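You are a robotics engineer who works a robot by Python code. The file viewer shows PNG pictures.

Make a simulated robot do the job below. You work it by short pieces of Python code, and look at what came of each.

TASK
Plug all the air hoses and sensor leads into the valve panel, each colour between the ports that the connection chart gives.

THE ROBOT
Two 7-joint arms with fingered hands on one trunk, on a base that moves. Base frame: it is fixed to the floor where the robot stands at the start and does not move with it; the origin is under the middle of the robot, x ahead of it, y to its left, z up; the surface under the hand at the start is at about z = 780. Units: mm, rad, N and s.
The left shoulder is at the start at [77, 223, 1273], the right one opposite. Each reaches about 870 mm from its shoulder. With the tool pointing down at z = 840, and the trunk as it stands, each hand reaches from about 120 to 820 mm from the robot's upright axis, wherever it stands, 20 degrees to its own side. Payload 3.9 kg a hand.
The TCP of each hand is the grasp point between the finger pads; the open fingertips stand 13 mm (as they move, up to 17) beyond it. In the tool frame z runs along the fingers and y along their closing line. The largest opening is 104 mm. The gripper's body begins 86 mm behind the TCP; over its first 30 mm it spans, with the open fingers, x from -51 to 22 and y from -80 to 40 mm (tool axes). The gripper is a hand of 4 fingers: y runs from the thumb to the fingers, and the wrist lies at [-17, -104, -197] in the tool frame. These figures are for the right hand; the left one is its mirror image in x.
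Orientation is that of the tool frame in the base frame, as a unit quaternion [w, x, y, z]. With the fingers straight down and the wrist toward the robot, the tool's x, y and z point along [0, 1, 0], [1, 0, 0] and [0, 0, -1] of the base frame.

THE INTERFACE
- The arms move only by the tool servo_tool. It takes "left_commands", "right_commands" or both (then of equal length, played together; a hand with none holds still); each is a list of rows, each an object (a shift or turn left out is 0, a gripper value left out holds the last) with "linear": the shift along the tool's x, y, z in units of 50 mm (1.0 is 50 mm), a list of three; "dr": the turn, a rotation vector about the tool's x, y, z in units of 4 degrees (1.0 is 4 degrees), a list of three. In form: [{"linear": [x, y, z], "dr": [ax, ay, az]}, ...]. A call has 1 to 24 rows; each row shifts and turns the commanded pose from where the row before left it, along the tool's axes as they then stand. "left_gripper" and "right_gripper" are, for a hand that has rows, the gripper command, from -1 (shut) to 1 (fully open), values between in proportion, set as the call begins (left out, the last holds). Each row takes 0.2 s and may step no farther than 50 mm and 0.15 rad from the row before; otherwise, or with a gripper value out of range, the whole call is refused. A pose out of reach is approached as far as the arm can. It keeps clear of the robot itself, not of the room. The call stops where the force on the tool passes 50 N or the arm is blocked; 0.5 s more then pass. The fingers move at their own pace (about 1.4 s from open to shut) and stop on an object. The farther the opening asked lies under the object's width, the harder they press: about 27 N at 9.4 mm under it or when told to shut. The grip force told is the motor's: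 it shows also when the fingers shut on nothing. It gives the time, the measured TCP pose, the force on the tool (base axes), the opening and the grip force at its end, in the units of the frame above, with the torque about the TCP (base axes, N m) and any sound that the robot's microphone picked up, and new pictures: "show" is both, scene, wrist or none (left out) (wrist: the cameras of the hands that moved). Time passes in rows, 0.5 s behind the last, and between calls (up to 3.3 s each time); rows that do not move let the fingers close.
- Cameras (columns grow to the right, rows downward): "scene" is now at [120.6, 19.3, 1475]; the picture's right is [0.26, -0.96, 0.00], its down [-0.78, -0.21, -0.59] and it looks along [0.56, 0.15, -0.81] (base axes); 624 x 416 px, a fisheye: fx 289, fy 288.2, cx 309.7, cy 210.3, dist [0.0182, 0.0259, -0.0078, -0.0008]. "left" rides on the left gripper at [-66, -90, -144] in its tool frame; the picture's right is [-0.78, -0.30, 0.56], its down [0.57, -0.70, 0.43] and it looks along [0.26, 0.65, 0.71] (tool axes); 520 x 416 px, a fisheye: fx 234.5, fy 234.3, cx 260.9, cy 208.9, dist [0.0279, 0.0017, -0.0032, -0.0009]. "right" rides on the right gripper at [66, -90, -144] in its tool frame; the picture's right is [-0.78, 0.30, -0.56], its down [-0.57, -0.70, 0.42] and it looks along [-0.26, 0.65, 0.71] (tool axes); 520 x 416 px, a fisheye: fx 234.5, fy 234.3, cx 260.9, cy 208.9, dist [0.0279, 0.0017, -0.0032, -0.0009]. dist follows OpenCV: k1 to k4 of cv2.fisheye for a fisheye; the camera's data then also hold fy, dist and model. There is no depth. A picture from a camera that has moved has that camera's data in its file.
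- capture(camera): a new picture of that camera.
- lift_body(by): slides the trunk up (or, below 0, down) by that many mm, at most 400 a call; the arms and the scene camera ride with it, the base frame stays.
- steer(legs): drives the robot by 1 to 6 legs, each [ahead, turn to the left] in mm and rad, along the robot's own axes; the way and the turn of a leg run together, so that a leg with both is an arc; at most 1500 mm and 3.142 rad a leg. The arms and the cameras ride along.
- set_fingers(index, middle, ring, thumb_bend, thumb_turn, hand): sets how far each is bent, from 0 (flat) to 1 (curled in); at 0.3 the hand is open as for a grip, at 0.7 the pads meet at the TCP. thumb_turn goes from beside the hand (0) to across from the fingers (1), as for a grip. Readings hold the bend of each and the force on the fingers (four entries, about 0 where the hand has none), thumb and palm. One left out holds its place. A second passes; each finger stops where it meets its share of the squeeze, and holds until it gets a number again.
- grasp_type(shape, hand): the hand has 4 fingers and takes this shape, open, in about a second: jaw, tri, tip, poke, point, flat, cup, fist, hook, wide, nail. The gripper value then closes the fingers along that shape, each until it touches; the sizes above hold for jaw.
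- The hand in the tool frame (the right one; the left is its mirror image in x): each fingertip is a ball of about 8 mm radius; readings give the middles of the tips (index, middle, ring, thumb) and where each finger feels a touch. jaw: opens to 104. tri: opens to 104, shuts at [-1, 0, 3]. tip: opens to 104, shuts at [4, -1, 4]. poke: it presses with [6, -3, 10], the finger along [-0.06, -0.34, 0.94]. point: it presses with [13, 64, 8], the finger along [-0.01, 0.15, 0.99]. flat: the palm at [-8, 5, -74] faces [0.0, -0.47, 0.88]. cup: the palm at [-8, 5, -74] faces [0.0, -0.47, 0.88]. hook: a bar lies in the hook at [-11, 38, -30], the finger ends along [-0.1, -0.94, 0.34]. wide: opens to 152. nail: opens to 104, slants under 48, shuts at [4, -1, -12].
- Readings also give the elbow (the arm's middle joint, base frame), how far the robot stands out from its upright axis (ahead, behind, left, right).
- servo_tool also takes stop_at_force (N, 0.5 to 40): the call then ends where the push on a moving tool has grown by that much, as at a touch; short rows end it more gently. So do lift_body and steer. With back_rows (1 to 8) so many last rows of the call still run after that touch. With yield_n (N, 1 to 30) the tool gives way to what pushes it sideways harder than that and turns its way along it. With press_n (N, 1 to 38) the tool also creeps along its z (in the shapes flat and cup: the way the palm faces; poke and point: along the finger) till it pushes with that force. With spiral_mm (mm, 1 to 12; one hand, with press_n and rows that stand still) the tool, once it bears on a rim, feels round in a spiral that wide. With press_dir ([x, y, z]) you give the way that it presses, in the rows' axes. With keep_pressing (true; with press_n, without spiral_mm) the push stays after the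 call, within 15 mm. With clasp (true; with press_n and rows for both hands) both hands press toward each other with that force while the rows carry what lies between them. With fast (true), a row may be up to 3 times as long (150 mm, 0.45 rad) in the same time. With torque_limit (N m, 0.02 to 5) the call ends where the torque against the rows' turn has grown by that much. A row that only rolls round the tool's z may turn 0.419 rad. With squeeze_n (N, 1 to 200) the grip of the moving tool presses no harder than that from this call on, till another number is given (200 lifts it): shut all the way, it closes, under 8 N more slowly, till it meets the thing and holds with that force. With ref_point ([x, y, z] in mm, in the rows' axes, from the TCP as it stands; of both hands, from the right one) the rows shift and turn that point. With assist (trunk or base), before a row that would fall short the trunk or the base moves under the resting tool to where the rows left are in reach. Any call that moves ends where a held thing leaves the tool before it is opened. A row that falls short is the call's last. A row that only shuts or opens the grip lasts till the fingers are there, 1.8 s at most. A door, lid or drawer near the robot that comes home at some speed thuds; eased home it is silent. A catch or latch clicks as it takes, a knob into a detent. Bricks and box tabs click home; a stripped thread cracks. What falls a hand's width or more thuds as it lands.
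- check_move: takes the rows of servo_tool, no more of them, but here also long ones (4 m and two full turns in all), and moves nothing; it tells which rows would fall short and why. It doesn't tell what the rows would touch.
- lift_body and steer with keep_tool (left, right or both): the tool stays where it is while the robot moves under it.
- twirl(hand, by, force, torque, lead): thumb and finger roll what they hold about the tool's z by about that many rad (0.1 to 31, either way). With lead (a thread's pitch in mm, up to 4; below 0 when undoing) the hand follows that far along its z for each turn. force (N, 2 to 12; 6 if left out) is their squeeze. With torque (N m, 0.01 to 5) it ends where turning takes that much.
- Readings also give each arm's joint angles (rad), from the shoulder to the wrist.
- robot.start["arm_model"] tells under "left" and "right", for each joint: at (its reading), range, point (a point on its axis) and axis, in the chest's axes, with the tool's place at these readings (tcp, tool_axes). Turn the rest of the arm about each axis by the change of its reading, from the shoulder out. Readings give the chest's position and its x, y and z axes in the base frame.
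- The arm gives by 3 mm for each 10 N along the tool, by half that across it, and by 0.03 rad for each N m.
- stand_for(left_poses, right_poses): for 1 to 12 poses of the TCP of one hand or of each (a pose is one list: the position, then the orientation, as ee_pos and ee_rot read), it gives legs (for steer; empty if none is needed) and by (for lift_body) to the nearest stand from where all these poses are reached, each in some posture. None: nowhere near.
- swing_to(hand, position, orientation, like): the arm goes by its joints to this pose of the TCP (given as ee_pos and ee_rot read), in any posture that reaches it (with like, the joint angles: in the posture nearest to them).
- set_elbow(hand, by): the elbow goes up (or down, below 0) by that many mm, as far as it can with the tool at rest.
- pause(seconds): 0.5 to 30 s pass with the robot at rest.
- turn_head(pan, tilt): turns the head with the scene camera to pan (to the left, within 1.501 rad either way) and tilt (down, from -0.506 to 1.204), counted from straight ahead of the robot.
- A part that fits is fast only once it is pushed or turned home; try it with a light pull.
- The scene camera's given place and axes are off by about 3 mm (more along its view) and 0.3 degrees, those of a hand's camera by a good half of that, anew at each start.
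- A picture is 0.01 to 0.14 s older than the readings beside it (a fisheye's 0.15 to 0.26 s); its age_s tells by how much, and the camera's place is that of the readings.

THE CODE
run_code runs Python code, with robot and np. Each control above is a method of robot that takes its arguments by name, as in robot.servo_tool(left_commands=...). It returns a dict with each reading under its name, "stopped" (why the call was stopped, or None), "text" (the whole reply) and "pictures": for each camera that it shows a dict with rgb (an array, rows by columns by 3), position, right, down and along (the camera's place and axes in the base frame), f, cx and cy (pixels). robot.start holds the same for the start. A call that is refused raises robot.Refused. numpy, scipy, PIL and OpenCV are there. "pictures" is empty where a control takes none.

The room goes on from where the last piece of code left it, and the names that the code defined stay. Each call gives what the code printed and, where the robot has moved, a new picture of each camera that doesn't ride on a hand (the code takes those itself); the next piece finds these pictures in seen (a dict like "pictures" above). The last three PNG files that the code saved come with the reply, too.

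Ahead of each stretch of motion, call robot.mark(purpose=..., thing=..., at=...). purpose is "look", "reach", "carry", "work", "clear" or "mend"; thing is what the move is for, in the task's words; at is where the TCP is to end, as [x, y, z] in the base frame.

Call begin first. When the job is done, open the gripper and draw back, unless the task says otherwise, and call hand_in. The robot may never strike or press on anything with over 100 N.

Request:
begin()

```text
The code runs in /workdir/runs/start0.
time: 0.0
left_ee_pos: [490.1, 356.5, 1232.5]
left_ee_rot: [0.0, 0.707, 0.707, -0.001]
left_force: [1.1, -0.1, -0.3]
left_ft_torque: [-0.02, -0.01, -0.01]
left_grip_width: 103.5
left_grip_force: 0.0
left_shape: jaw
left_bend: [0.3, 0.3, 0.3, 0.3, 0.98]
left_finger forces: [0.1, 0.0, 0.0, 0.0, 0.0, 0.1]
left_fingertips: [[-12.4, 58.9, 3.6], [11.0, 60.8, 3.7], [34.7, 59.9, 0.3], [-0.4, -60.2, 1.2]]
left_joint angles: [0.347, 1.101, 0.3, 2.251, 1.148, -1.833, 0.571]
left_elbow: [173.1, 480.6, 1170.8]
right_ee_pos: [542.2, -178.7, 1225.9]
right_ee_rot: [0.0, 0.707, 0.707, 0.0]
right_force: [0.0, -1.0, 0.6]
right_ft_torque: [-0.01, 0.0, -0.02]
right_grip_width: 103.5
right_grip_force: 0.0
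right_shape: jaw
right_bend: [0.3, 0.3, 0.3, 0.3, 0.98]
right_finger forces: [0.0, 0.0, 0.1, 0.1, 0.1, 0.0]
right_fingertips: [[11.3, 58.7, 2.6], [-11.2, 59.5, 4.3], [-34.8, 59.3, 0.1], [0.1, -59.7, 0.8]]
right_joint angles: [1.424, 1.503, -1.063, 2.283, 1.323, -1.346, 1.182]
right_elbow: [218.9, -469.5, 1362.8]
trunk travel left (down, up): [-725.0, 215.0]
robot x, y, heading: [-1.3, -0.7, -0.005]
stands out: [619.0, 235.0, 558.0, 536.0]
chest position: [0.3, -0.2, 1271.9]
chest axes: [[1.0, 0.0, -0.0002], [0.0, 1.0, 0.0], [0.0002, 0.0, 1.0]]
head pan, tilt: [0.267, 0.946]
at 0 s; pictures: scene
```

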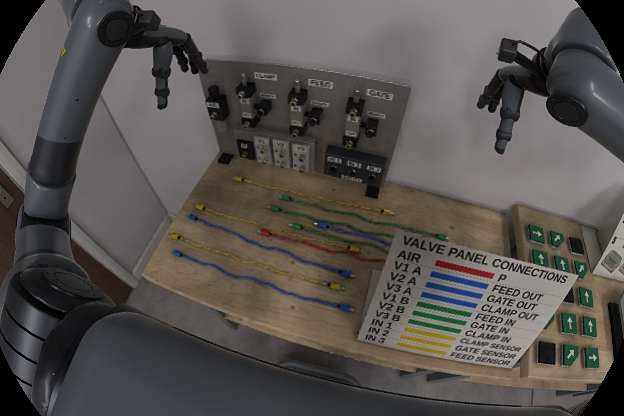

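```python
from PIL import Image
import cv2, json
print(robot.start.keys())
p=robot.start['pictures']['scene']
print({k:v for k,v in p.items() if k!='rgb'})
print(robot.start['arm_model'])
def save(rgb,name,box=None,s=3):
    im=Image.fromarray(np.asarray(rgb).astype(np.uint8))
    if box: im=im.crop(box)
    im=im.resize((int(im.width*s),int(im.height*s)),Image.BICUBIC)
    im.save(name)
save(p['rgb'],'a.png',(190,40,430,210),5)
save(p['rgb'],'b.png',(140,160,470,330),4)
save(p['rgb'],'c.png',(340,210,600,380),4)
```

```text
dict_keys(['stopped', 'text', 'time', 'left_ee_pos', 'left_ee_rot', 'left_force', 'left_ft_torque', 'left_grip_width', 'left_grip_force', 'left_shape', 'left_bend', 'left_finger forces', 'left_fingertips', 'left_joint angles', 'left_elbow', 'right_ee_pos', 'right_ee_rot', 'right_force', 'right_ft_torque', 'right_grip_width', 'right_grip_force', 'right_shape', 'right_bend', 'right_finger forces', 'right_fingertips', 'right_joint angles', 'right_elbow', 'trunk travel left (down, up)', 'robot x, y, heading', 'stands out', 'chest position', 'chest axes', 'head pan, tilt', 'pictures', 'arm_model'])
{'position': array([ 120.6,   19.3, 1475. ]), 'right': array([ 0.2634, -0.9647,  0.    ]), 'down': array([-0.7822, -0.2136, -0.5853]), 'along': array([ 0.5647,  0.1542, -0.8108]), 'f': 289.0, 'cx': 309.7, 'cy': 210.3, 'fy': 288.2, 'dist': array([ 0.0182,  0.0259, -0.0078, -0.0008]), 'model': 'fisheye', 'age_s': 0.215}
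{'left': {'at': [0.3468, 1.102, 0.29967, 2.25147, 1.14843, -1.83294, 0.57107], 'range': [[-1.15192, 2.96706], [-0.40143, 2.56563], [-2.56563, 2.56563], [0.03491, 2.51327], [-2.86234, 2.86234], [-2.00713, 2.00713], [-3.00197, 3.00197]], 'point': [[69.8, 153.5, 0.1], [76.8, 222.6, 1.3], [97.3, 299.0, -34.5], [169.7, 478.3, -101.2], [244.5, 442.5, -24.3], [385.5, 373.4, 156.9], [418.6, 373.4, 113.0]], 'axis': [[0.0, -0.9553, -0.2956], [0.9404, -0.1004, 0.3248], [-0.2363, -0.8799, 0.4122], [0.5111, -0.4733, -0.7174], [-0.4935, 0.5218, -0.6959], [-0.4323, -0.8414, -0.3244], [-0.6011, 0.0007, 0.7992]], 'slides': [False, False, False, False, False, False, False], 'tcp': [489.8, 356.4, -39.7], 'tool_axes': [[0.0003, 1.0, -0.0007], [1.0, -0.0003, -0.0009], [-0.0009, -0.0007, -1.0]]}, 'right': {'at': [1.42454, 1.5022, -1.06256, 2.28272, 1.32296, -1.34513, 1.18124], 'range': [[-1.15192, 2.96706], [-0.40143, 2.56563], [-2.56563, 2.56563], [0.03491, 2.51327], [-2.86234, 2.86234], [-2.00713, 2.00713], [-3.00197, 3.00197]], 'point': [[69.8, -153.6, 0.1], [90.1, -217.9, 16.8], [121.0, -296.6, 36.4], [219.3, -468.0, 89.6], [291.5, -382.2, 104.5], [436.8, -196.8, 149.1], [469.9, -196.8, 105.2]], 'axis': [[0.0, -0.9554, 0.2955], [-0.1456, -0.2923, -0.9452], [0.3564, -0.9067, 0.2255], [-0.3219, 0.1074, 0.9407], [0.4312, 0.9012, 0.0446], [0.7382, -0.3808, 0.5568], [0.6021, -0.0003, -0.7984]], 'slides': [False, False, False, False, False, False, False], 'tcp': [541.4, -180.0, -47.4], 'tool_axes': [[0.0011, 1.0, 0.0005], [1.0, -0.0011, 0.0003], [0.0003, 0.0005, -1.0]]}}
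at 0 s; pictures: a.png, b.png, c.png
```

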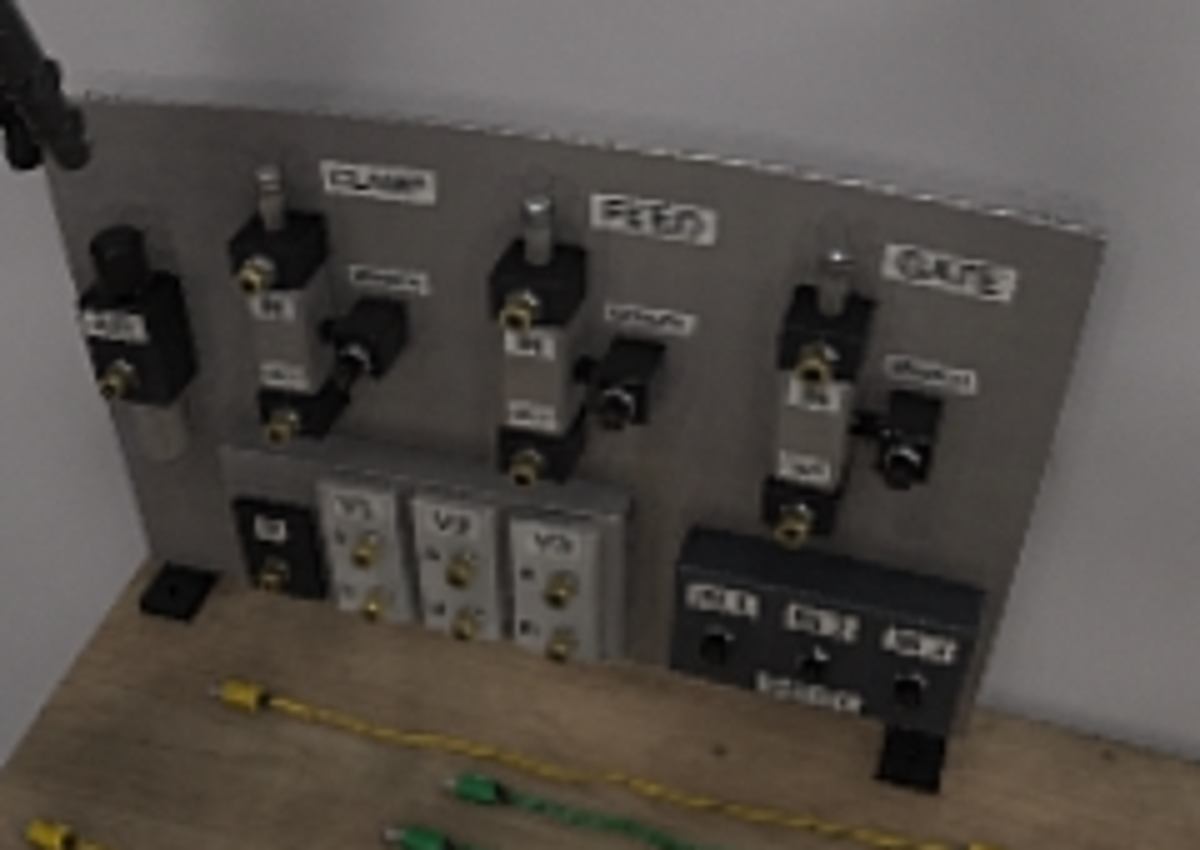

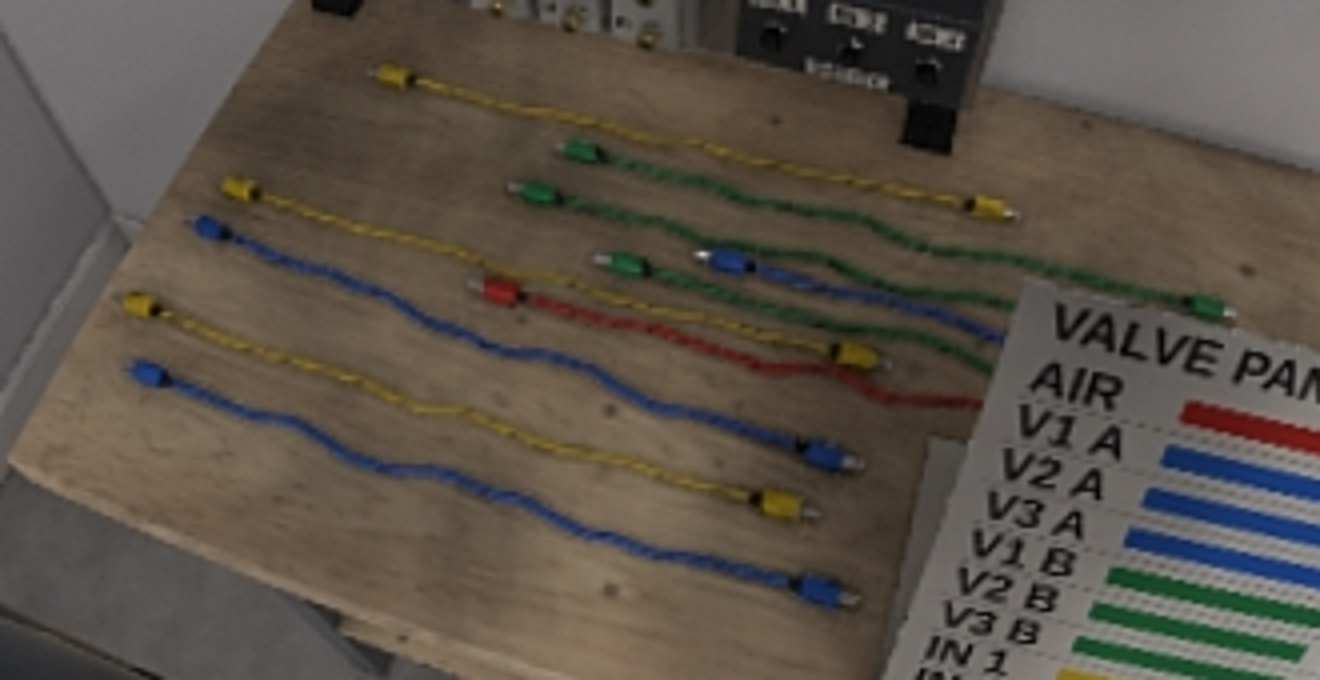

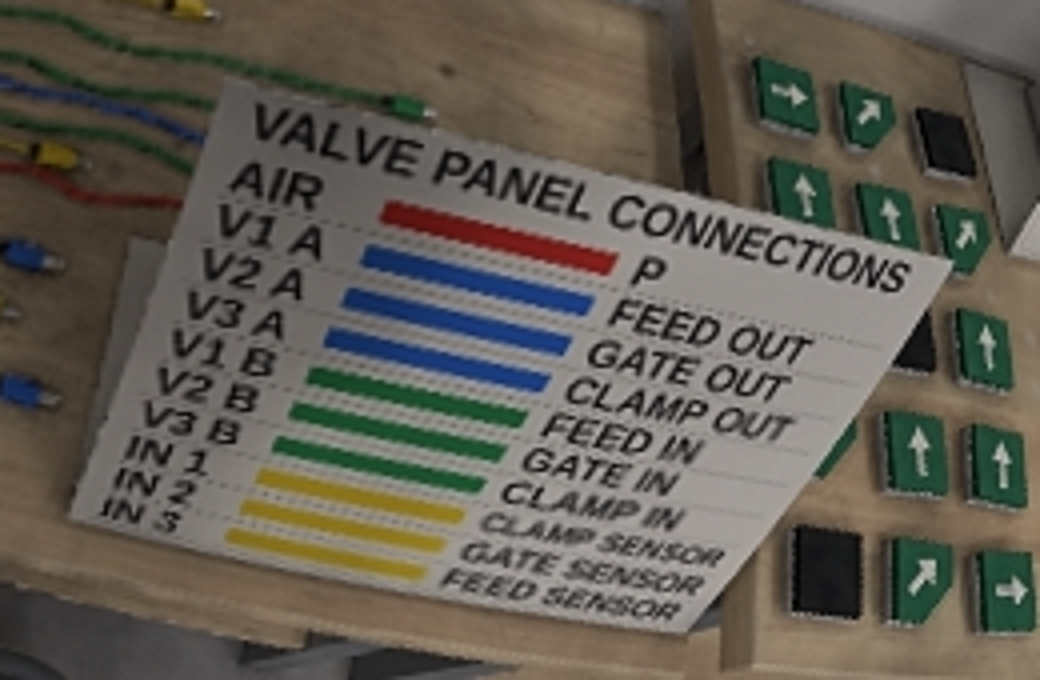

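```python
L=robot.capture(camera='left'); R=robot.capture(camera='right')
print(L.keys())
pl=L['pictures']['left']; pr=R['pictures']['right']; ps=robot.start['pictures']['scene']
for q in (pl,pr): print({k:v for k,v in q.items() if k!='rgb'})
save(pl['rgb'],'a.png',None,2.5); save(pr['rgb'],'b.png',None,2.5); save(ps['rgb'],'c.png',None,2.2)
print(L['text'])
```

```text
dict_keys(['stopped', 'text', 'taken', 'pictures'])
{'position': array([ 399.3,  292.2, 1376.6]), 'right': array([-0.2976, -0.7759, -0.5563]), 'down': array([-0.7013,  0.573 , -0.4241]), 'along': array([ 0.6477,  0.264 , -0.7147]), 'f': 234.5, 'cx': 260.9, 'cy': 208.9, 'fy': 234.3, 'dist': array([ 0.0279,  0.0017, -0.0032, -0.0009]), 'model': 'fisheye', 'age_s': 0.22}
{'position': array([ 452.3, -113.2, 1367.8]), 'right': array([ 0.2958, -0.7762,  0.5569]), 'down': array([-0.7012, -0.5723, -0.4252]), 'along': array([ 0.6487, -0.2648, -0.7135]), 'f': 234.5, 'cx': 260.9, 'cy': 208.9, 'fy': 234.3, 'dist': array([ 0.0279,  0.0017, -0.0032, -0.0009]), 'model': 'fisheye', 'age_s': 0.222}
taken
at 0 s; pictures: a.png, b.png, c.png
```

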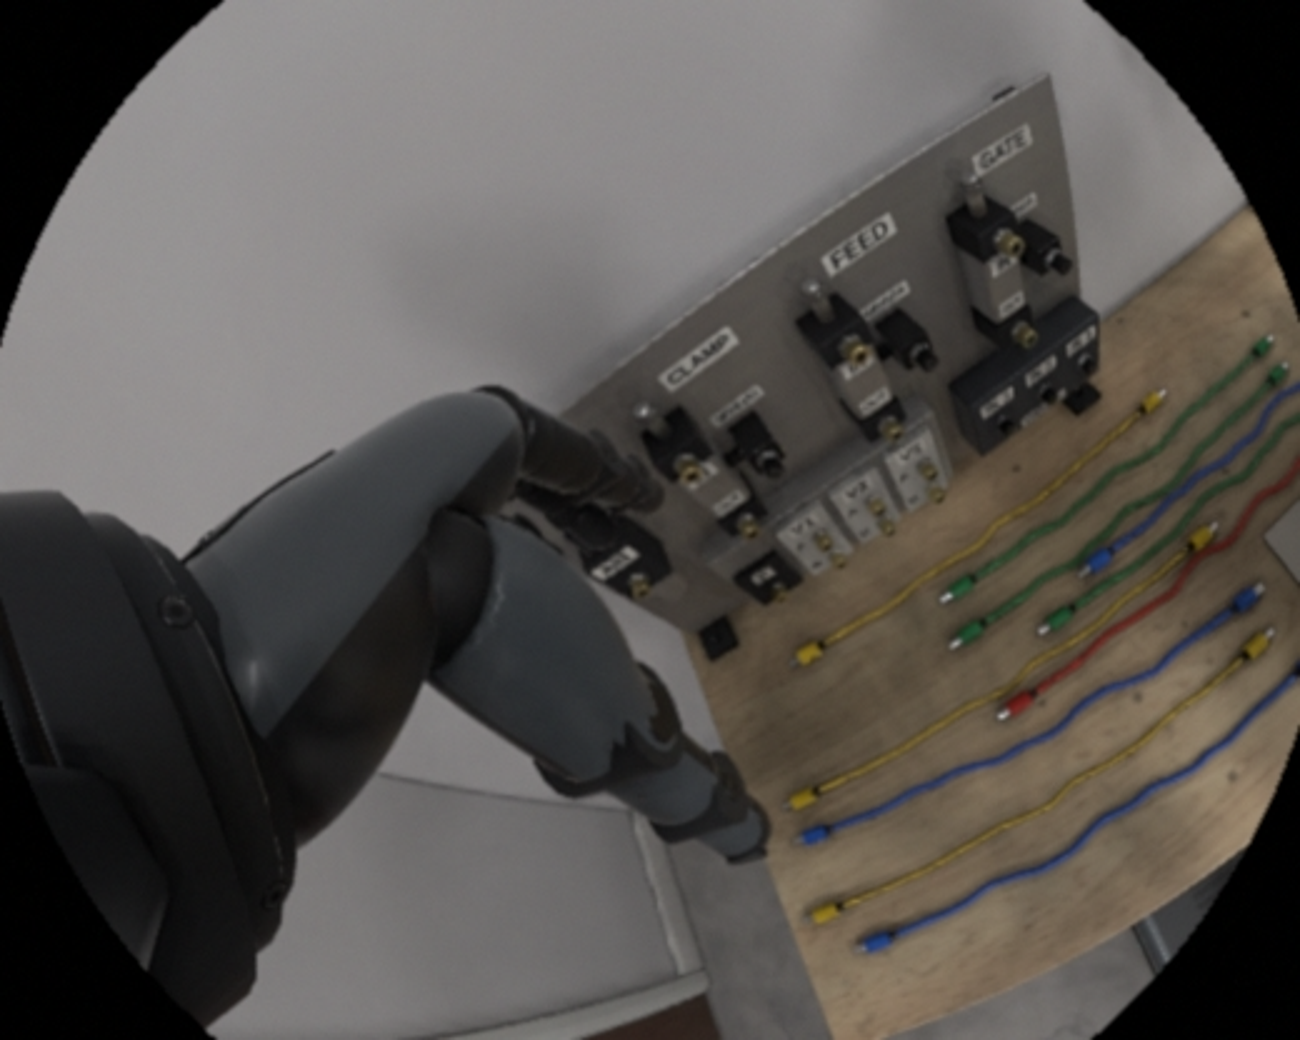

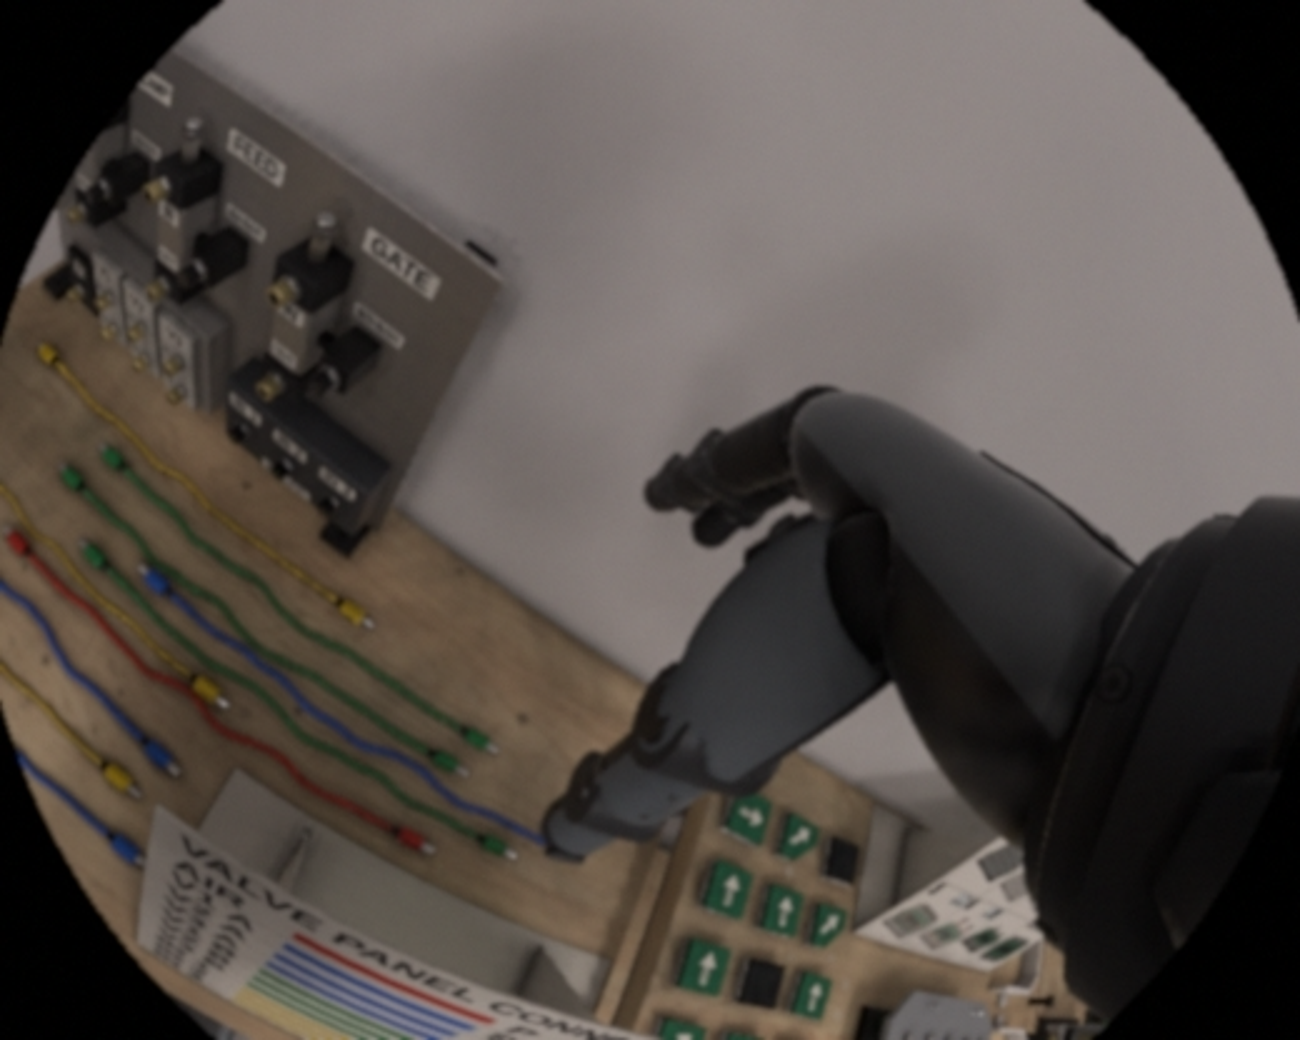

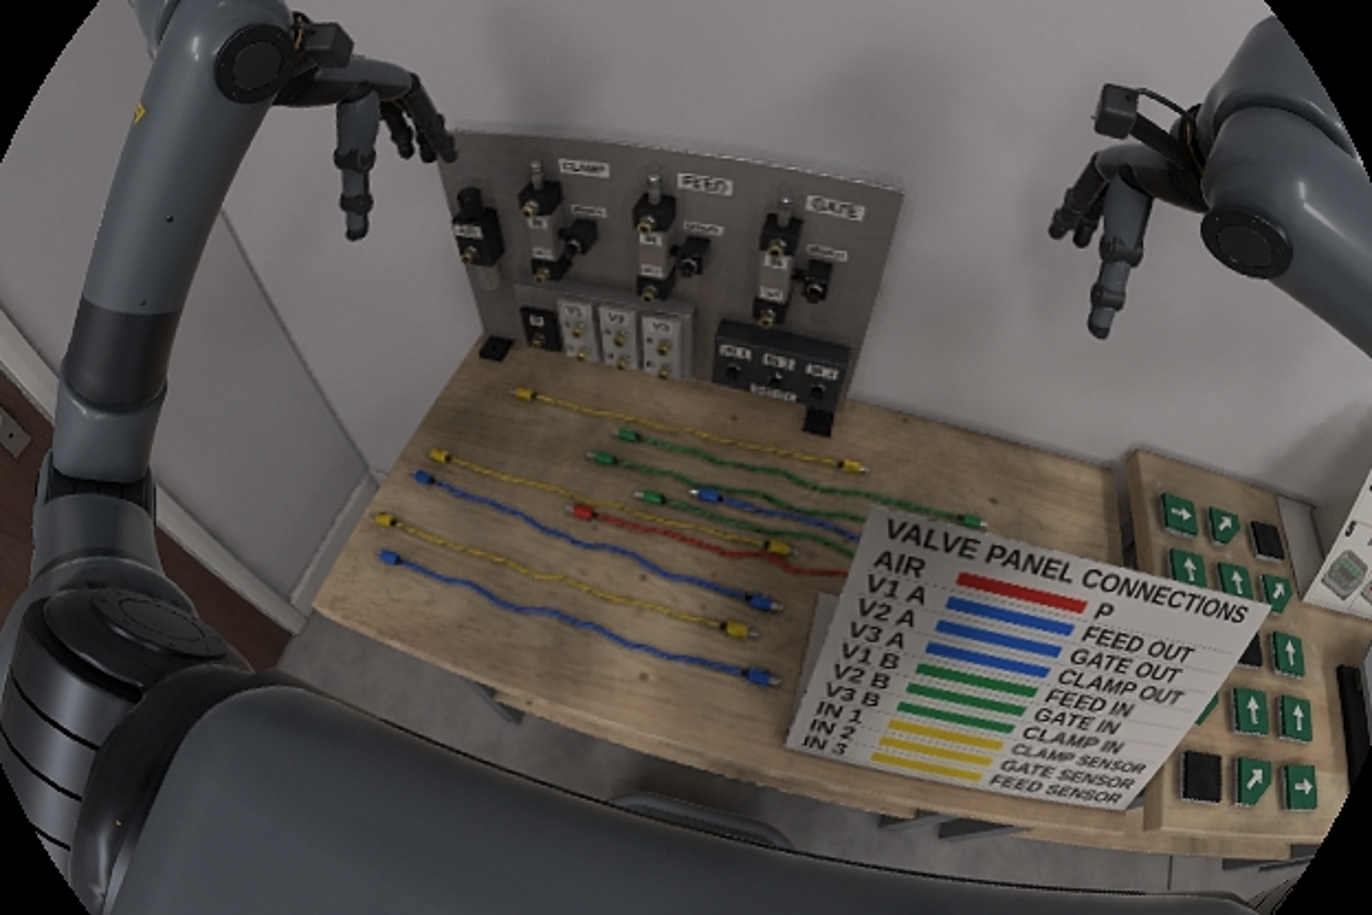

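```python
from scipy.spatial.transform import Rotation as Rot
from PIL import ImageDraw
def proj(p,X):
    X=np.asarray(X,float); d=X-p['position']
    x=d@p['right']; y=d@p['down']; z=d@p['along']
    r=np.hypot(x,y); th=np.arctan2(r,z); k=p['dist']
    td=th*(1+k[0]*th**2+k[1]*th**4+k[2]*th**6+k[3]*th**8)
    r=np.maximum(r,1e-9)
    return np.stack([p['cx']+p['f']*td*x/r,p['cy']+p['fy']*td*y/r],-1)
def ray(p,uv):
    a=(uv[0]-p['cx'])/p['f']; b=(uv[1]-p['cy'])/p['fy']; td=np.hypot(a,b); k=p['dist']; th=td
    for _ in range(20):
        f=th*(1+k[0]*th**2+k[1]*th**4+k[2]*th**6+k[3]*th**8)-td
        df=1+3*k[0]*th**2+5*k[1]*th**4+7*k[2]*th**6+9*k[3]*th**8
        th-=f/df
    s=np.sin(th)/max(td,1e-9)
    d=a*s*p['right']+b*s*p['down']+np.cos(th)*p['along']
    return d/np.linalg.norm(d)
def tri(obs):
    A=np.zeros((3,3)); b=np.zeros(3)
    for p,uv in obs:
        d=ray(p,uv); M=np.eye(3)-np.outer(d,d); A+=M; b+=M@p['position']
    X=np.linalg.solve(A,b)
    return X,[np.round(proj(p,X)-np.array(uv),1).tolist() for p,uv in obs]
def onplane(p,uv,axis=2,val=780):
    d=ray(p,uv); t=(val-p['position'][axis])/d[axis]; return p['position']+t*d
def ortho(p,origin,ux,uy,w,h,s=2):
    # image of plane: origin + i/s*ux + j/s*uy
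    jj,ii=np.mgrid[0:int(h*s),0:int(w*s)]
    X=np.asarray(origin,float)+ii[...,None]/s*np.asarray(ux,float)+jj[...,None]/s*np.asarray(uy,float)
    uv=proj(p,X).astype(np.float32)
    return cv2.remap(np.asarray(p['rgb']).astype(np.uint8),uv[...,0],uv[...,1],cv2.INTER_CUBIC)
def crop(p,box,s,name,grid=10,gam=1.0,pts=None):
    rgb=np.asarray(p['rgb']).astype(np.float32)
    if gam!=1: rgb=255*(rgb/255)**gam
    im=Image.fromarray(rgb.astype(np.uint8)).crop(box); im=im.resize((int(im.width*s),int(im.height*s)),Image.BICUBIC)
    d=ImageDraw.Draw(im)
    if grid:
        for u in range((box[0]//grid+1)*grid,box[2],grid):
            x=(u-box[0]+.5)*s; d.line([x,0,x,8],fill=(255,255,0)); d.text((x+2,8),str(u),fill=(255,255,0))
        for v in range((box[1]//grid+1)*grid,box[3],grid):
            y=(v-box[1]+.5)*s; d.line([0,y,8,y],fill=(255,255,0)); d.text((10,y-5),str(v),fill=(255,255,0))
    if pts is not None:
        for X in pts:
            u,v=proj(p,X); x=(u-box[0]+.5)*s; y=(v-box[1]+.5)*s
            d.line([x-4,y,x+4,y],fill=(255,0,255)); d.line([x,y-4,x,y+4],fill=(255,0,255))
    if name: im.save(name)
    return im
S=lambda x,y:(ps,(190+x/5-.5,40+y/5-.5))
Lf=lambda x,y:(pl,(x/2.5-.5,y/2.5-.5))
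Rf=lambda x,y:(pr,(x/2.5-.5,y/2.5-.5))
pts={'clampIN':[S(250,278),Lf(690,473)],
'feedIN':[S(515,316),Lf(857,353),Rf(153,191)],
'gateIN':[S(813,368),Lf(1014,246),Rf(281,293)],
'clampOUT':[S(278,432),Lf(750,529),Rf(76,214)],
'feedOUT':[S(522,472),Lf(895,431),Rf(158,290)],
'gateOUT':[S(791,531),Lf(1028,339),Rf(266,388)],
'AIR':[S(113,384),Lf(641,590)],
'P':[S(270,579),Lf(781,594)],
'V1A':[S(363,553),Lf(827,545),Rf(105,302)],
'V1B':[S(372,610),Lf(840,561),Rf(110,334)],
'V3A':[S(558,594),Lf(932,475),Rf(174,366)],
'V3B':[S(558,649),Lf(939,496),Rf(176,397)],
'IN1':[S(712,652),Lf(1008,429),Rf(238,435)],
'IN3':[S(906,693),Lf(1088,366),Rf(329,508)],
'gateS':[S(902,474),Lf(1062,264),Rf(314,385)],
'topright':[S(1105,237),Lf(1049,74),Rf(503,281)],
}
for k,o in pts.items():
    X,e=tri(o); print(k,X.round(1),e)
B=lambda x,y:(ps,(140+x/4-.5,160+y/4-.5))
pts={'y1L':[B(393,76),Lf(808,654),Rf(47,353)],'y1R':[B(990,208),Lf(1153,404),Rf(352,613)],'g1L':[B(582,151),Lf(959,589),Rf(112,458)],'b_R':[B(826,456),Lf(1247,599),Rf(160,757)],'g1R':[B(1207,306),Lf(1263,348),Rf(477,740)],'b3L':[B(149,374),Lf(877,941)]}
for k,o in pts.items():
    X,e=tri(o); print(k,X.round(1),e)
```

```text
clampIN [ 675.1  355.3 1097.3] [[-1.3, 1.4], [-0.2, -2.7]]
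feedIN [ 683.6  216.2 1085.2] [[-0.1, 2.1], [-0.9, -2.1], [-0.3, -1.0]]
gateIN [ 680.1   71.2 1084.3] [[-0.3, 2.3], [-1.3, -2.8], [-0.7, -0.4]]
clampOUT [689.8 360.3 984.8] [[0.3, 1.6], [-0.9, -1.5], [-0.6, -0.7]]
feedOUT [685.1 215.4 985.6] [[0.4, 2.0], [-1.3, -2.0], [-1.0, -0.8]]
gateOUT [678.7  72.7 984.4] [[-0.5, 1.6], [-0.6, -2.1], [-0.4, -0.3]]
AIR [ 673.2  453.7 1022. ] [[-1.0, 0.6], [0.3, -1.5]]
P [676.3 380.7 883. ] [[-0.7, 0.5], [0.1, -1.0]]
V1A [687.4 317.9 900.6] [[0.4, 2.2], [-1.3, -2.4], [-1.2, -0.8]]
V1B [688.8 318.3 853.3] [[0.5, 1.8], [-0.8, -1.5], [-0.9, -0.9]]
V3A [684.1 198.8 899.7] [[-0.1, 2.0], [-1.3, -2.8], [-1.2, -0.1]]
V3B [683.9 199.  854.9] [[0.2, 1.8], [-0.8, -1.9], [-0.9, -0.7]]
IN1 [682.4 107.5 880.6] [[-0.0, 1.6], [-0.7, -1.8], [-0.8, -0.5]]
IN3 [681.6  -4.6 880.3] [[-0.0, 1.7], [-0.4, -1.6], [-0.7, -0.9]]
gateS [ 675.9   24.8 1036.1] [[-1.5, 1.8], [0.4, -1.7], [1.0, -1.1]]
topright [ 730.5  -48.5 1155.2] [[-0.9, 2.0], [-0.6, -2.0], [0.6, -0.6]]
y1L [644.2 400.5 801.1] [[-0.1, 1.6], [-0.1, -1.5], [-0.5, -1.1]]
y1R [640.3 -71.6 799.8] [[-0.6, 1.6], [-0.4, -2.0], [-0.6, -0.3]]
g1L [612.2 231.4 798.7] [[-0.5, 1.7], [-0.0, -1.8], [-0.4, -1.0]]
b_R [422.2   5.4 796.8] [[0.3, 1.3], [-0.4, -1.4], [-1.1, -0.6]]
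g1R [ 598.5 -241.6  798.2] [[-0.7, 1.3], [-0.4, -1.8], [-0.4, 0.1]]
b3L [347.6 460.6 809.4] [[-0.2, 0.0], [0.1, -0.2]]
at 0 s; pictures: none, as the robot has not moved
```

```python
def avgcap(cam,n=6):
    qs=[robot.capture(camera=cam)['pictures'][cam] for _ in range(n)]
    q=dict(qs[-1]); q['rgb']=np.mean([np.asarray(a['rgb'],float) for a in qs],0)
    return q
ps0=avgcap('scene'); pl0=avgcap('left'); pr0=avgcap('right')
print(ps0['position'],pl0['position'],pr0['position'],ps0['along'],pl0['along'],pr0['along'])
def topview(p,name,z=792,x0=760,x1=250,y0=560,y1=-420,s=1.4,gam=0.8,step=50):
    im=ortho(p,[x0,y0,z],[0,-1,0],[-1,0,0],y0-y1,x0-x1,s)
    im=Image.fromarray((255*(im/255.)**gam).astype(np.uint8)); d=ImageDraw.Draw(im)
    for y in range(int(np.ceil(y1/step))*step,int(y0),step):
        u=(y0-y)*s; d.line([u,0,u,8],fill=(255,255,0)); d.text((u+2,8),str(y),fill=(255,255,0))
    for x in range(int(np.ceil(x1/step))*step,int(x0),step):
        v=(x0-x)*s; d.line([0,v,8,v],fill=(255,255,0)); d.text((10,v-5),str(x),fill=(255,255,0))
    if name: im.save(name)
    return im
topview(ps0,'a.png'); topview(pr0,'b.png')
crop(ps0,(320,255,370,320),16,'c.png',gam=0.7)
print(robot.pause.__doc__)
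```

```text
[ 120.6   19.3 1475. ] [ 399.3  292.2 1376.6] [ 452.3 -113.2 1367.8] [ 0.5647  0.1542 -0.8108] [ 0.6477  0.264  -0.7147] [ 0.6487 -0.2648 -0.7135]
None
at 0 s; pictures: a.png, b.png, c.png
```

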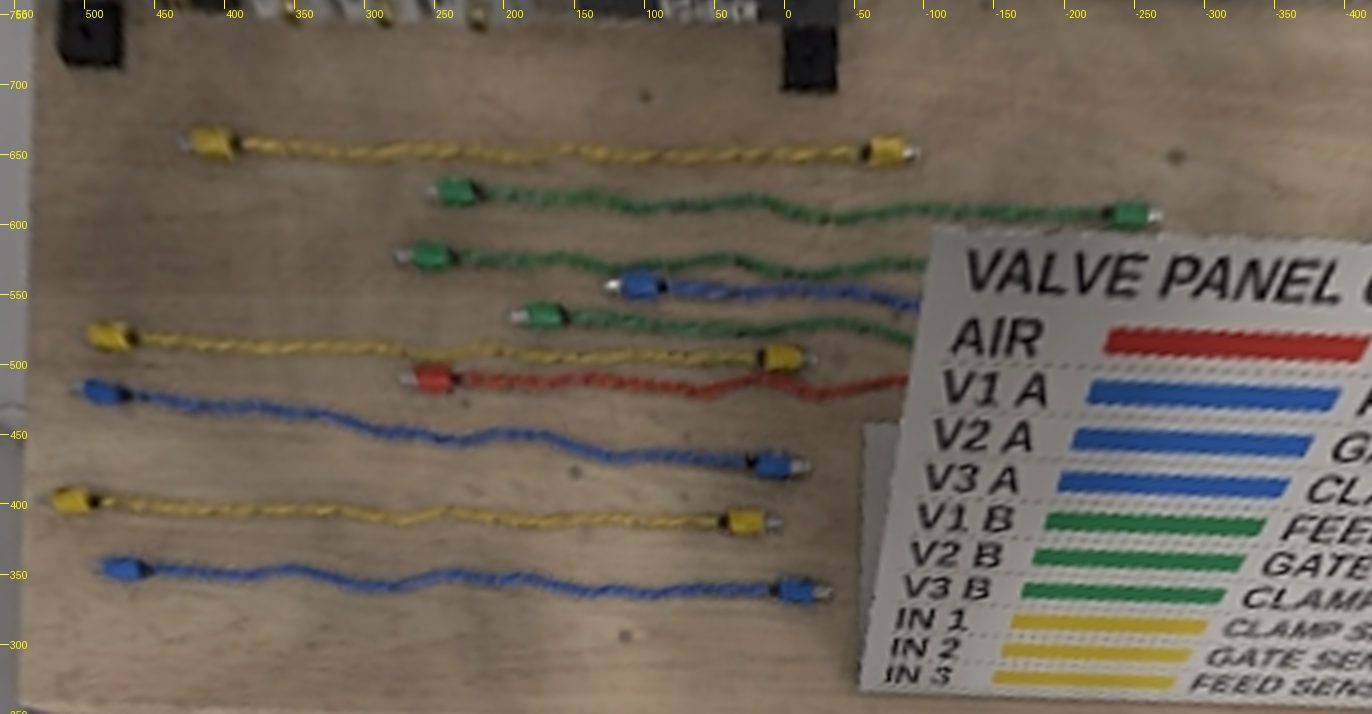

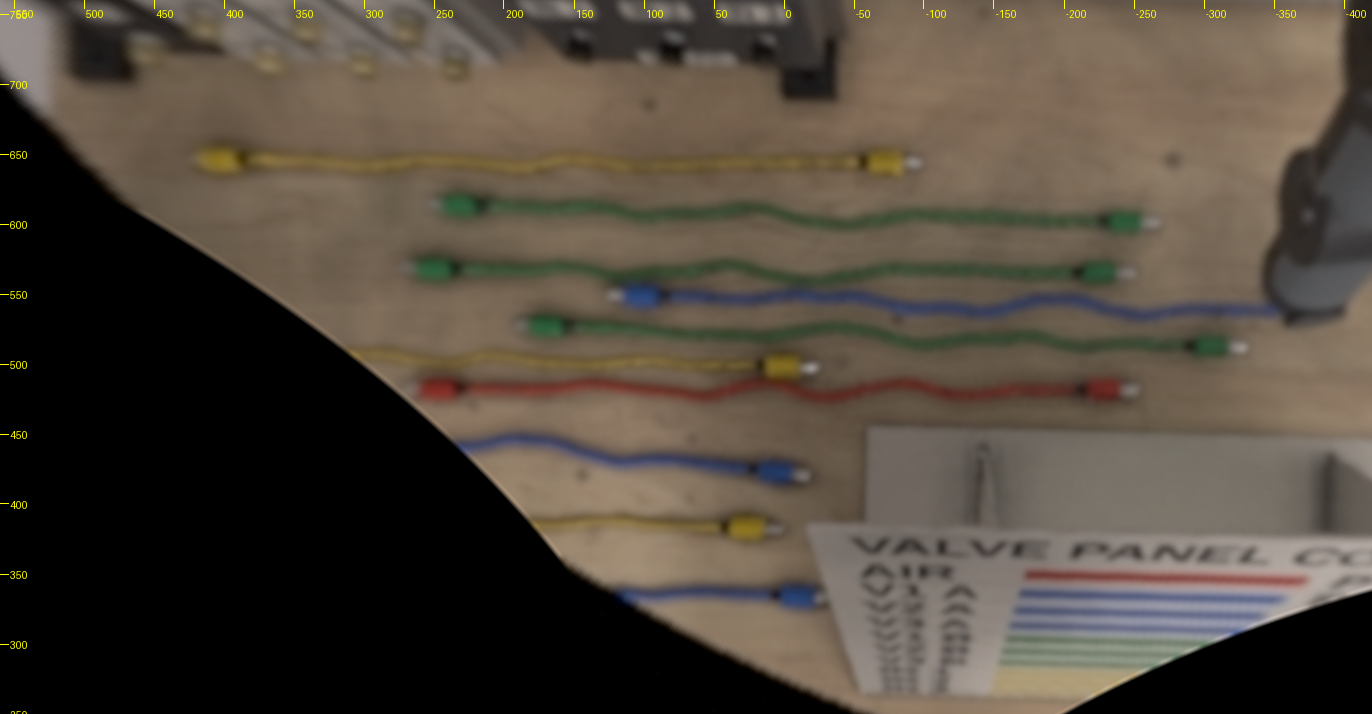

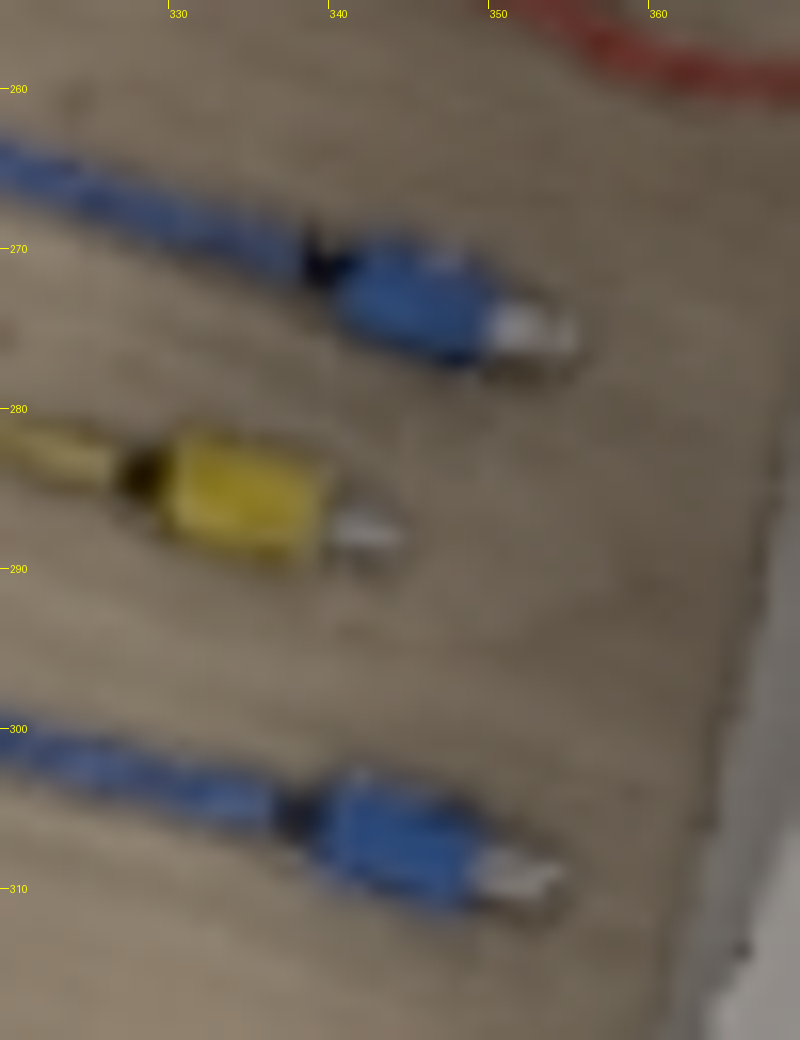

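```python
robot.mark(purpose='reach',thing='hose plug',at=[490,356,1232])
r=robot.grasp_type(shape='tip',hand='left')
print(r['text'])
q=avgcap('left',3); s=avgcap('scene',3)
crop(q,(130,100,390,400),4,'a.png',grid=20,gam=0.6)
crop(s,(110,0,230,130),8,'b.png',gam=0.6)
```

```text
time: 0.9
left_ee_pos: [490.0, 356.5, 1232.6]
left_ee_rot: [0.0, 0.707, 0.707, -0.001]
left_force: [0.4, -0.3, 0.3]
left_ft_torque: [0.02, -0.01, 0.0]
left_grip_width: 98.1
left_grip_force: 0.1
left_shape: tip
left_bend: [0.32, 0.9, 0.92, 0.3, 0.98]
left_finger forces: [0.0, 0.1, 0.0, 0.0, 0.0, 0.1]
left_fingertips: [[-12.3, 58.0, 3.2], [10.9, -3.2, -42.0], [29.9, -7.0, -48.7], [-0.4, -60.2, 1.2]]
left_joint angles: [0.347, 1.101, 0.3, 2.251, 1.148, -1.833, 0.571]
left_elbow: [173.1, 480.6, 1170.8]
right_ee_pos: [542.1, -178.7, 1225.9]
right_ee_rot: [0.0, 0.707, 0.707, 0.0]
right_force: [0.0, -0.3, 0.3]
right_ft_torque: [0.0, -0.01, -0.03]
right_grip_width: 103.5
right_grip_force: 0.0
right_shape: jaw
right_bend: [0.3, 0.3, 0.3, 0.3, 0.98]
right_finger forces: [0.1, 0.0, 0.0, 0.1, 0.0, 0.1]
right_fingertips: [[11.3, 58.7, 2.6], [-11.2, 59.5, 4.3], [-34.8, 59.3, 0.1], [0.1, -59.7, 0.8]]
right_joint angles: [1.424, 1.503, -1.063, 2.283, 1.323, -1.346, 1.182]
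right_elbow: [218.9, -469.5, 1362.8]
trunk travel left (down, up): [-725.0, 215.0]
robot x, y, heading: [-1.3, -0.7, -0.005]
stands out: [619.0, 235.0, 558.0, 536.0]
chest position: [0.2, -0.2, 1271.9]
chest axes: [[1.0, 0.0, -0.0001], [0.0, 1.0, 0.0], [0.0001, 0.0, 1.0]]
head pan, tilt: [0.267, 0.946]
at 1 s; pictures: scene, a.png, b.png
```

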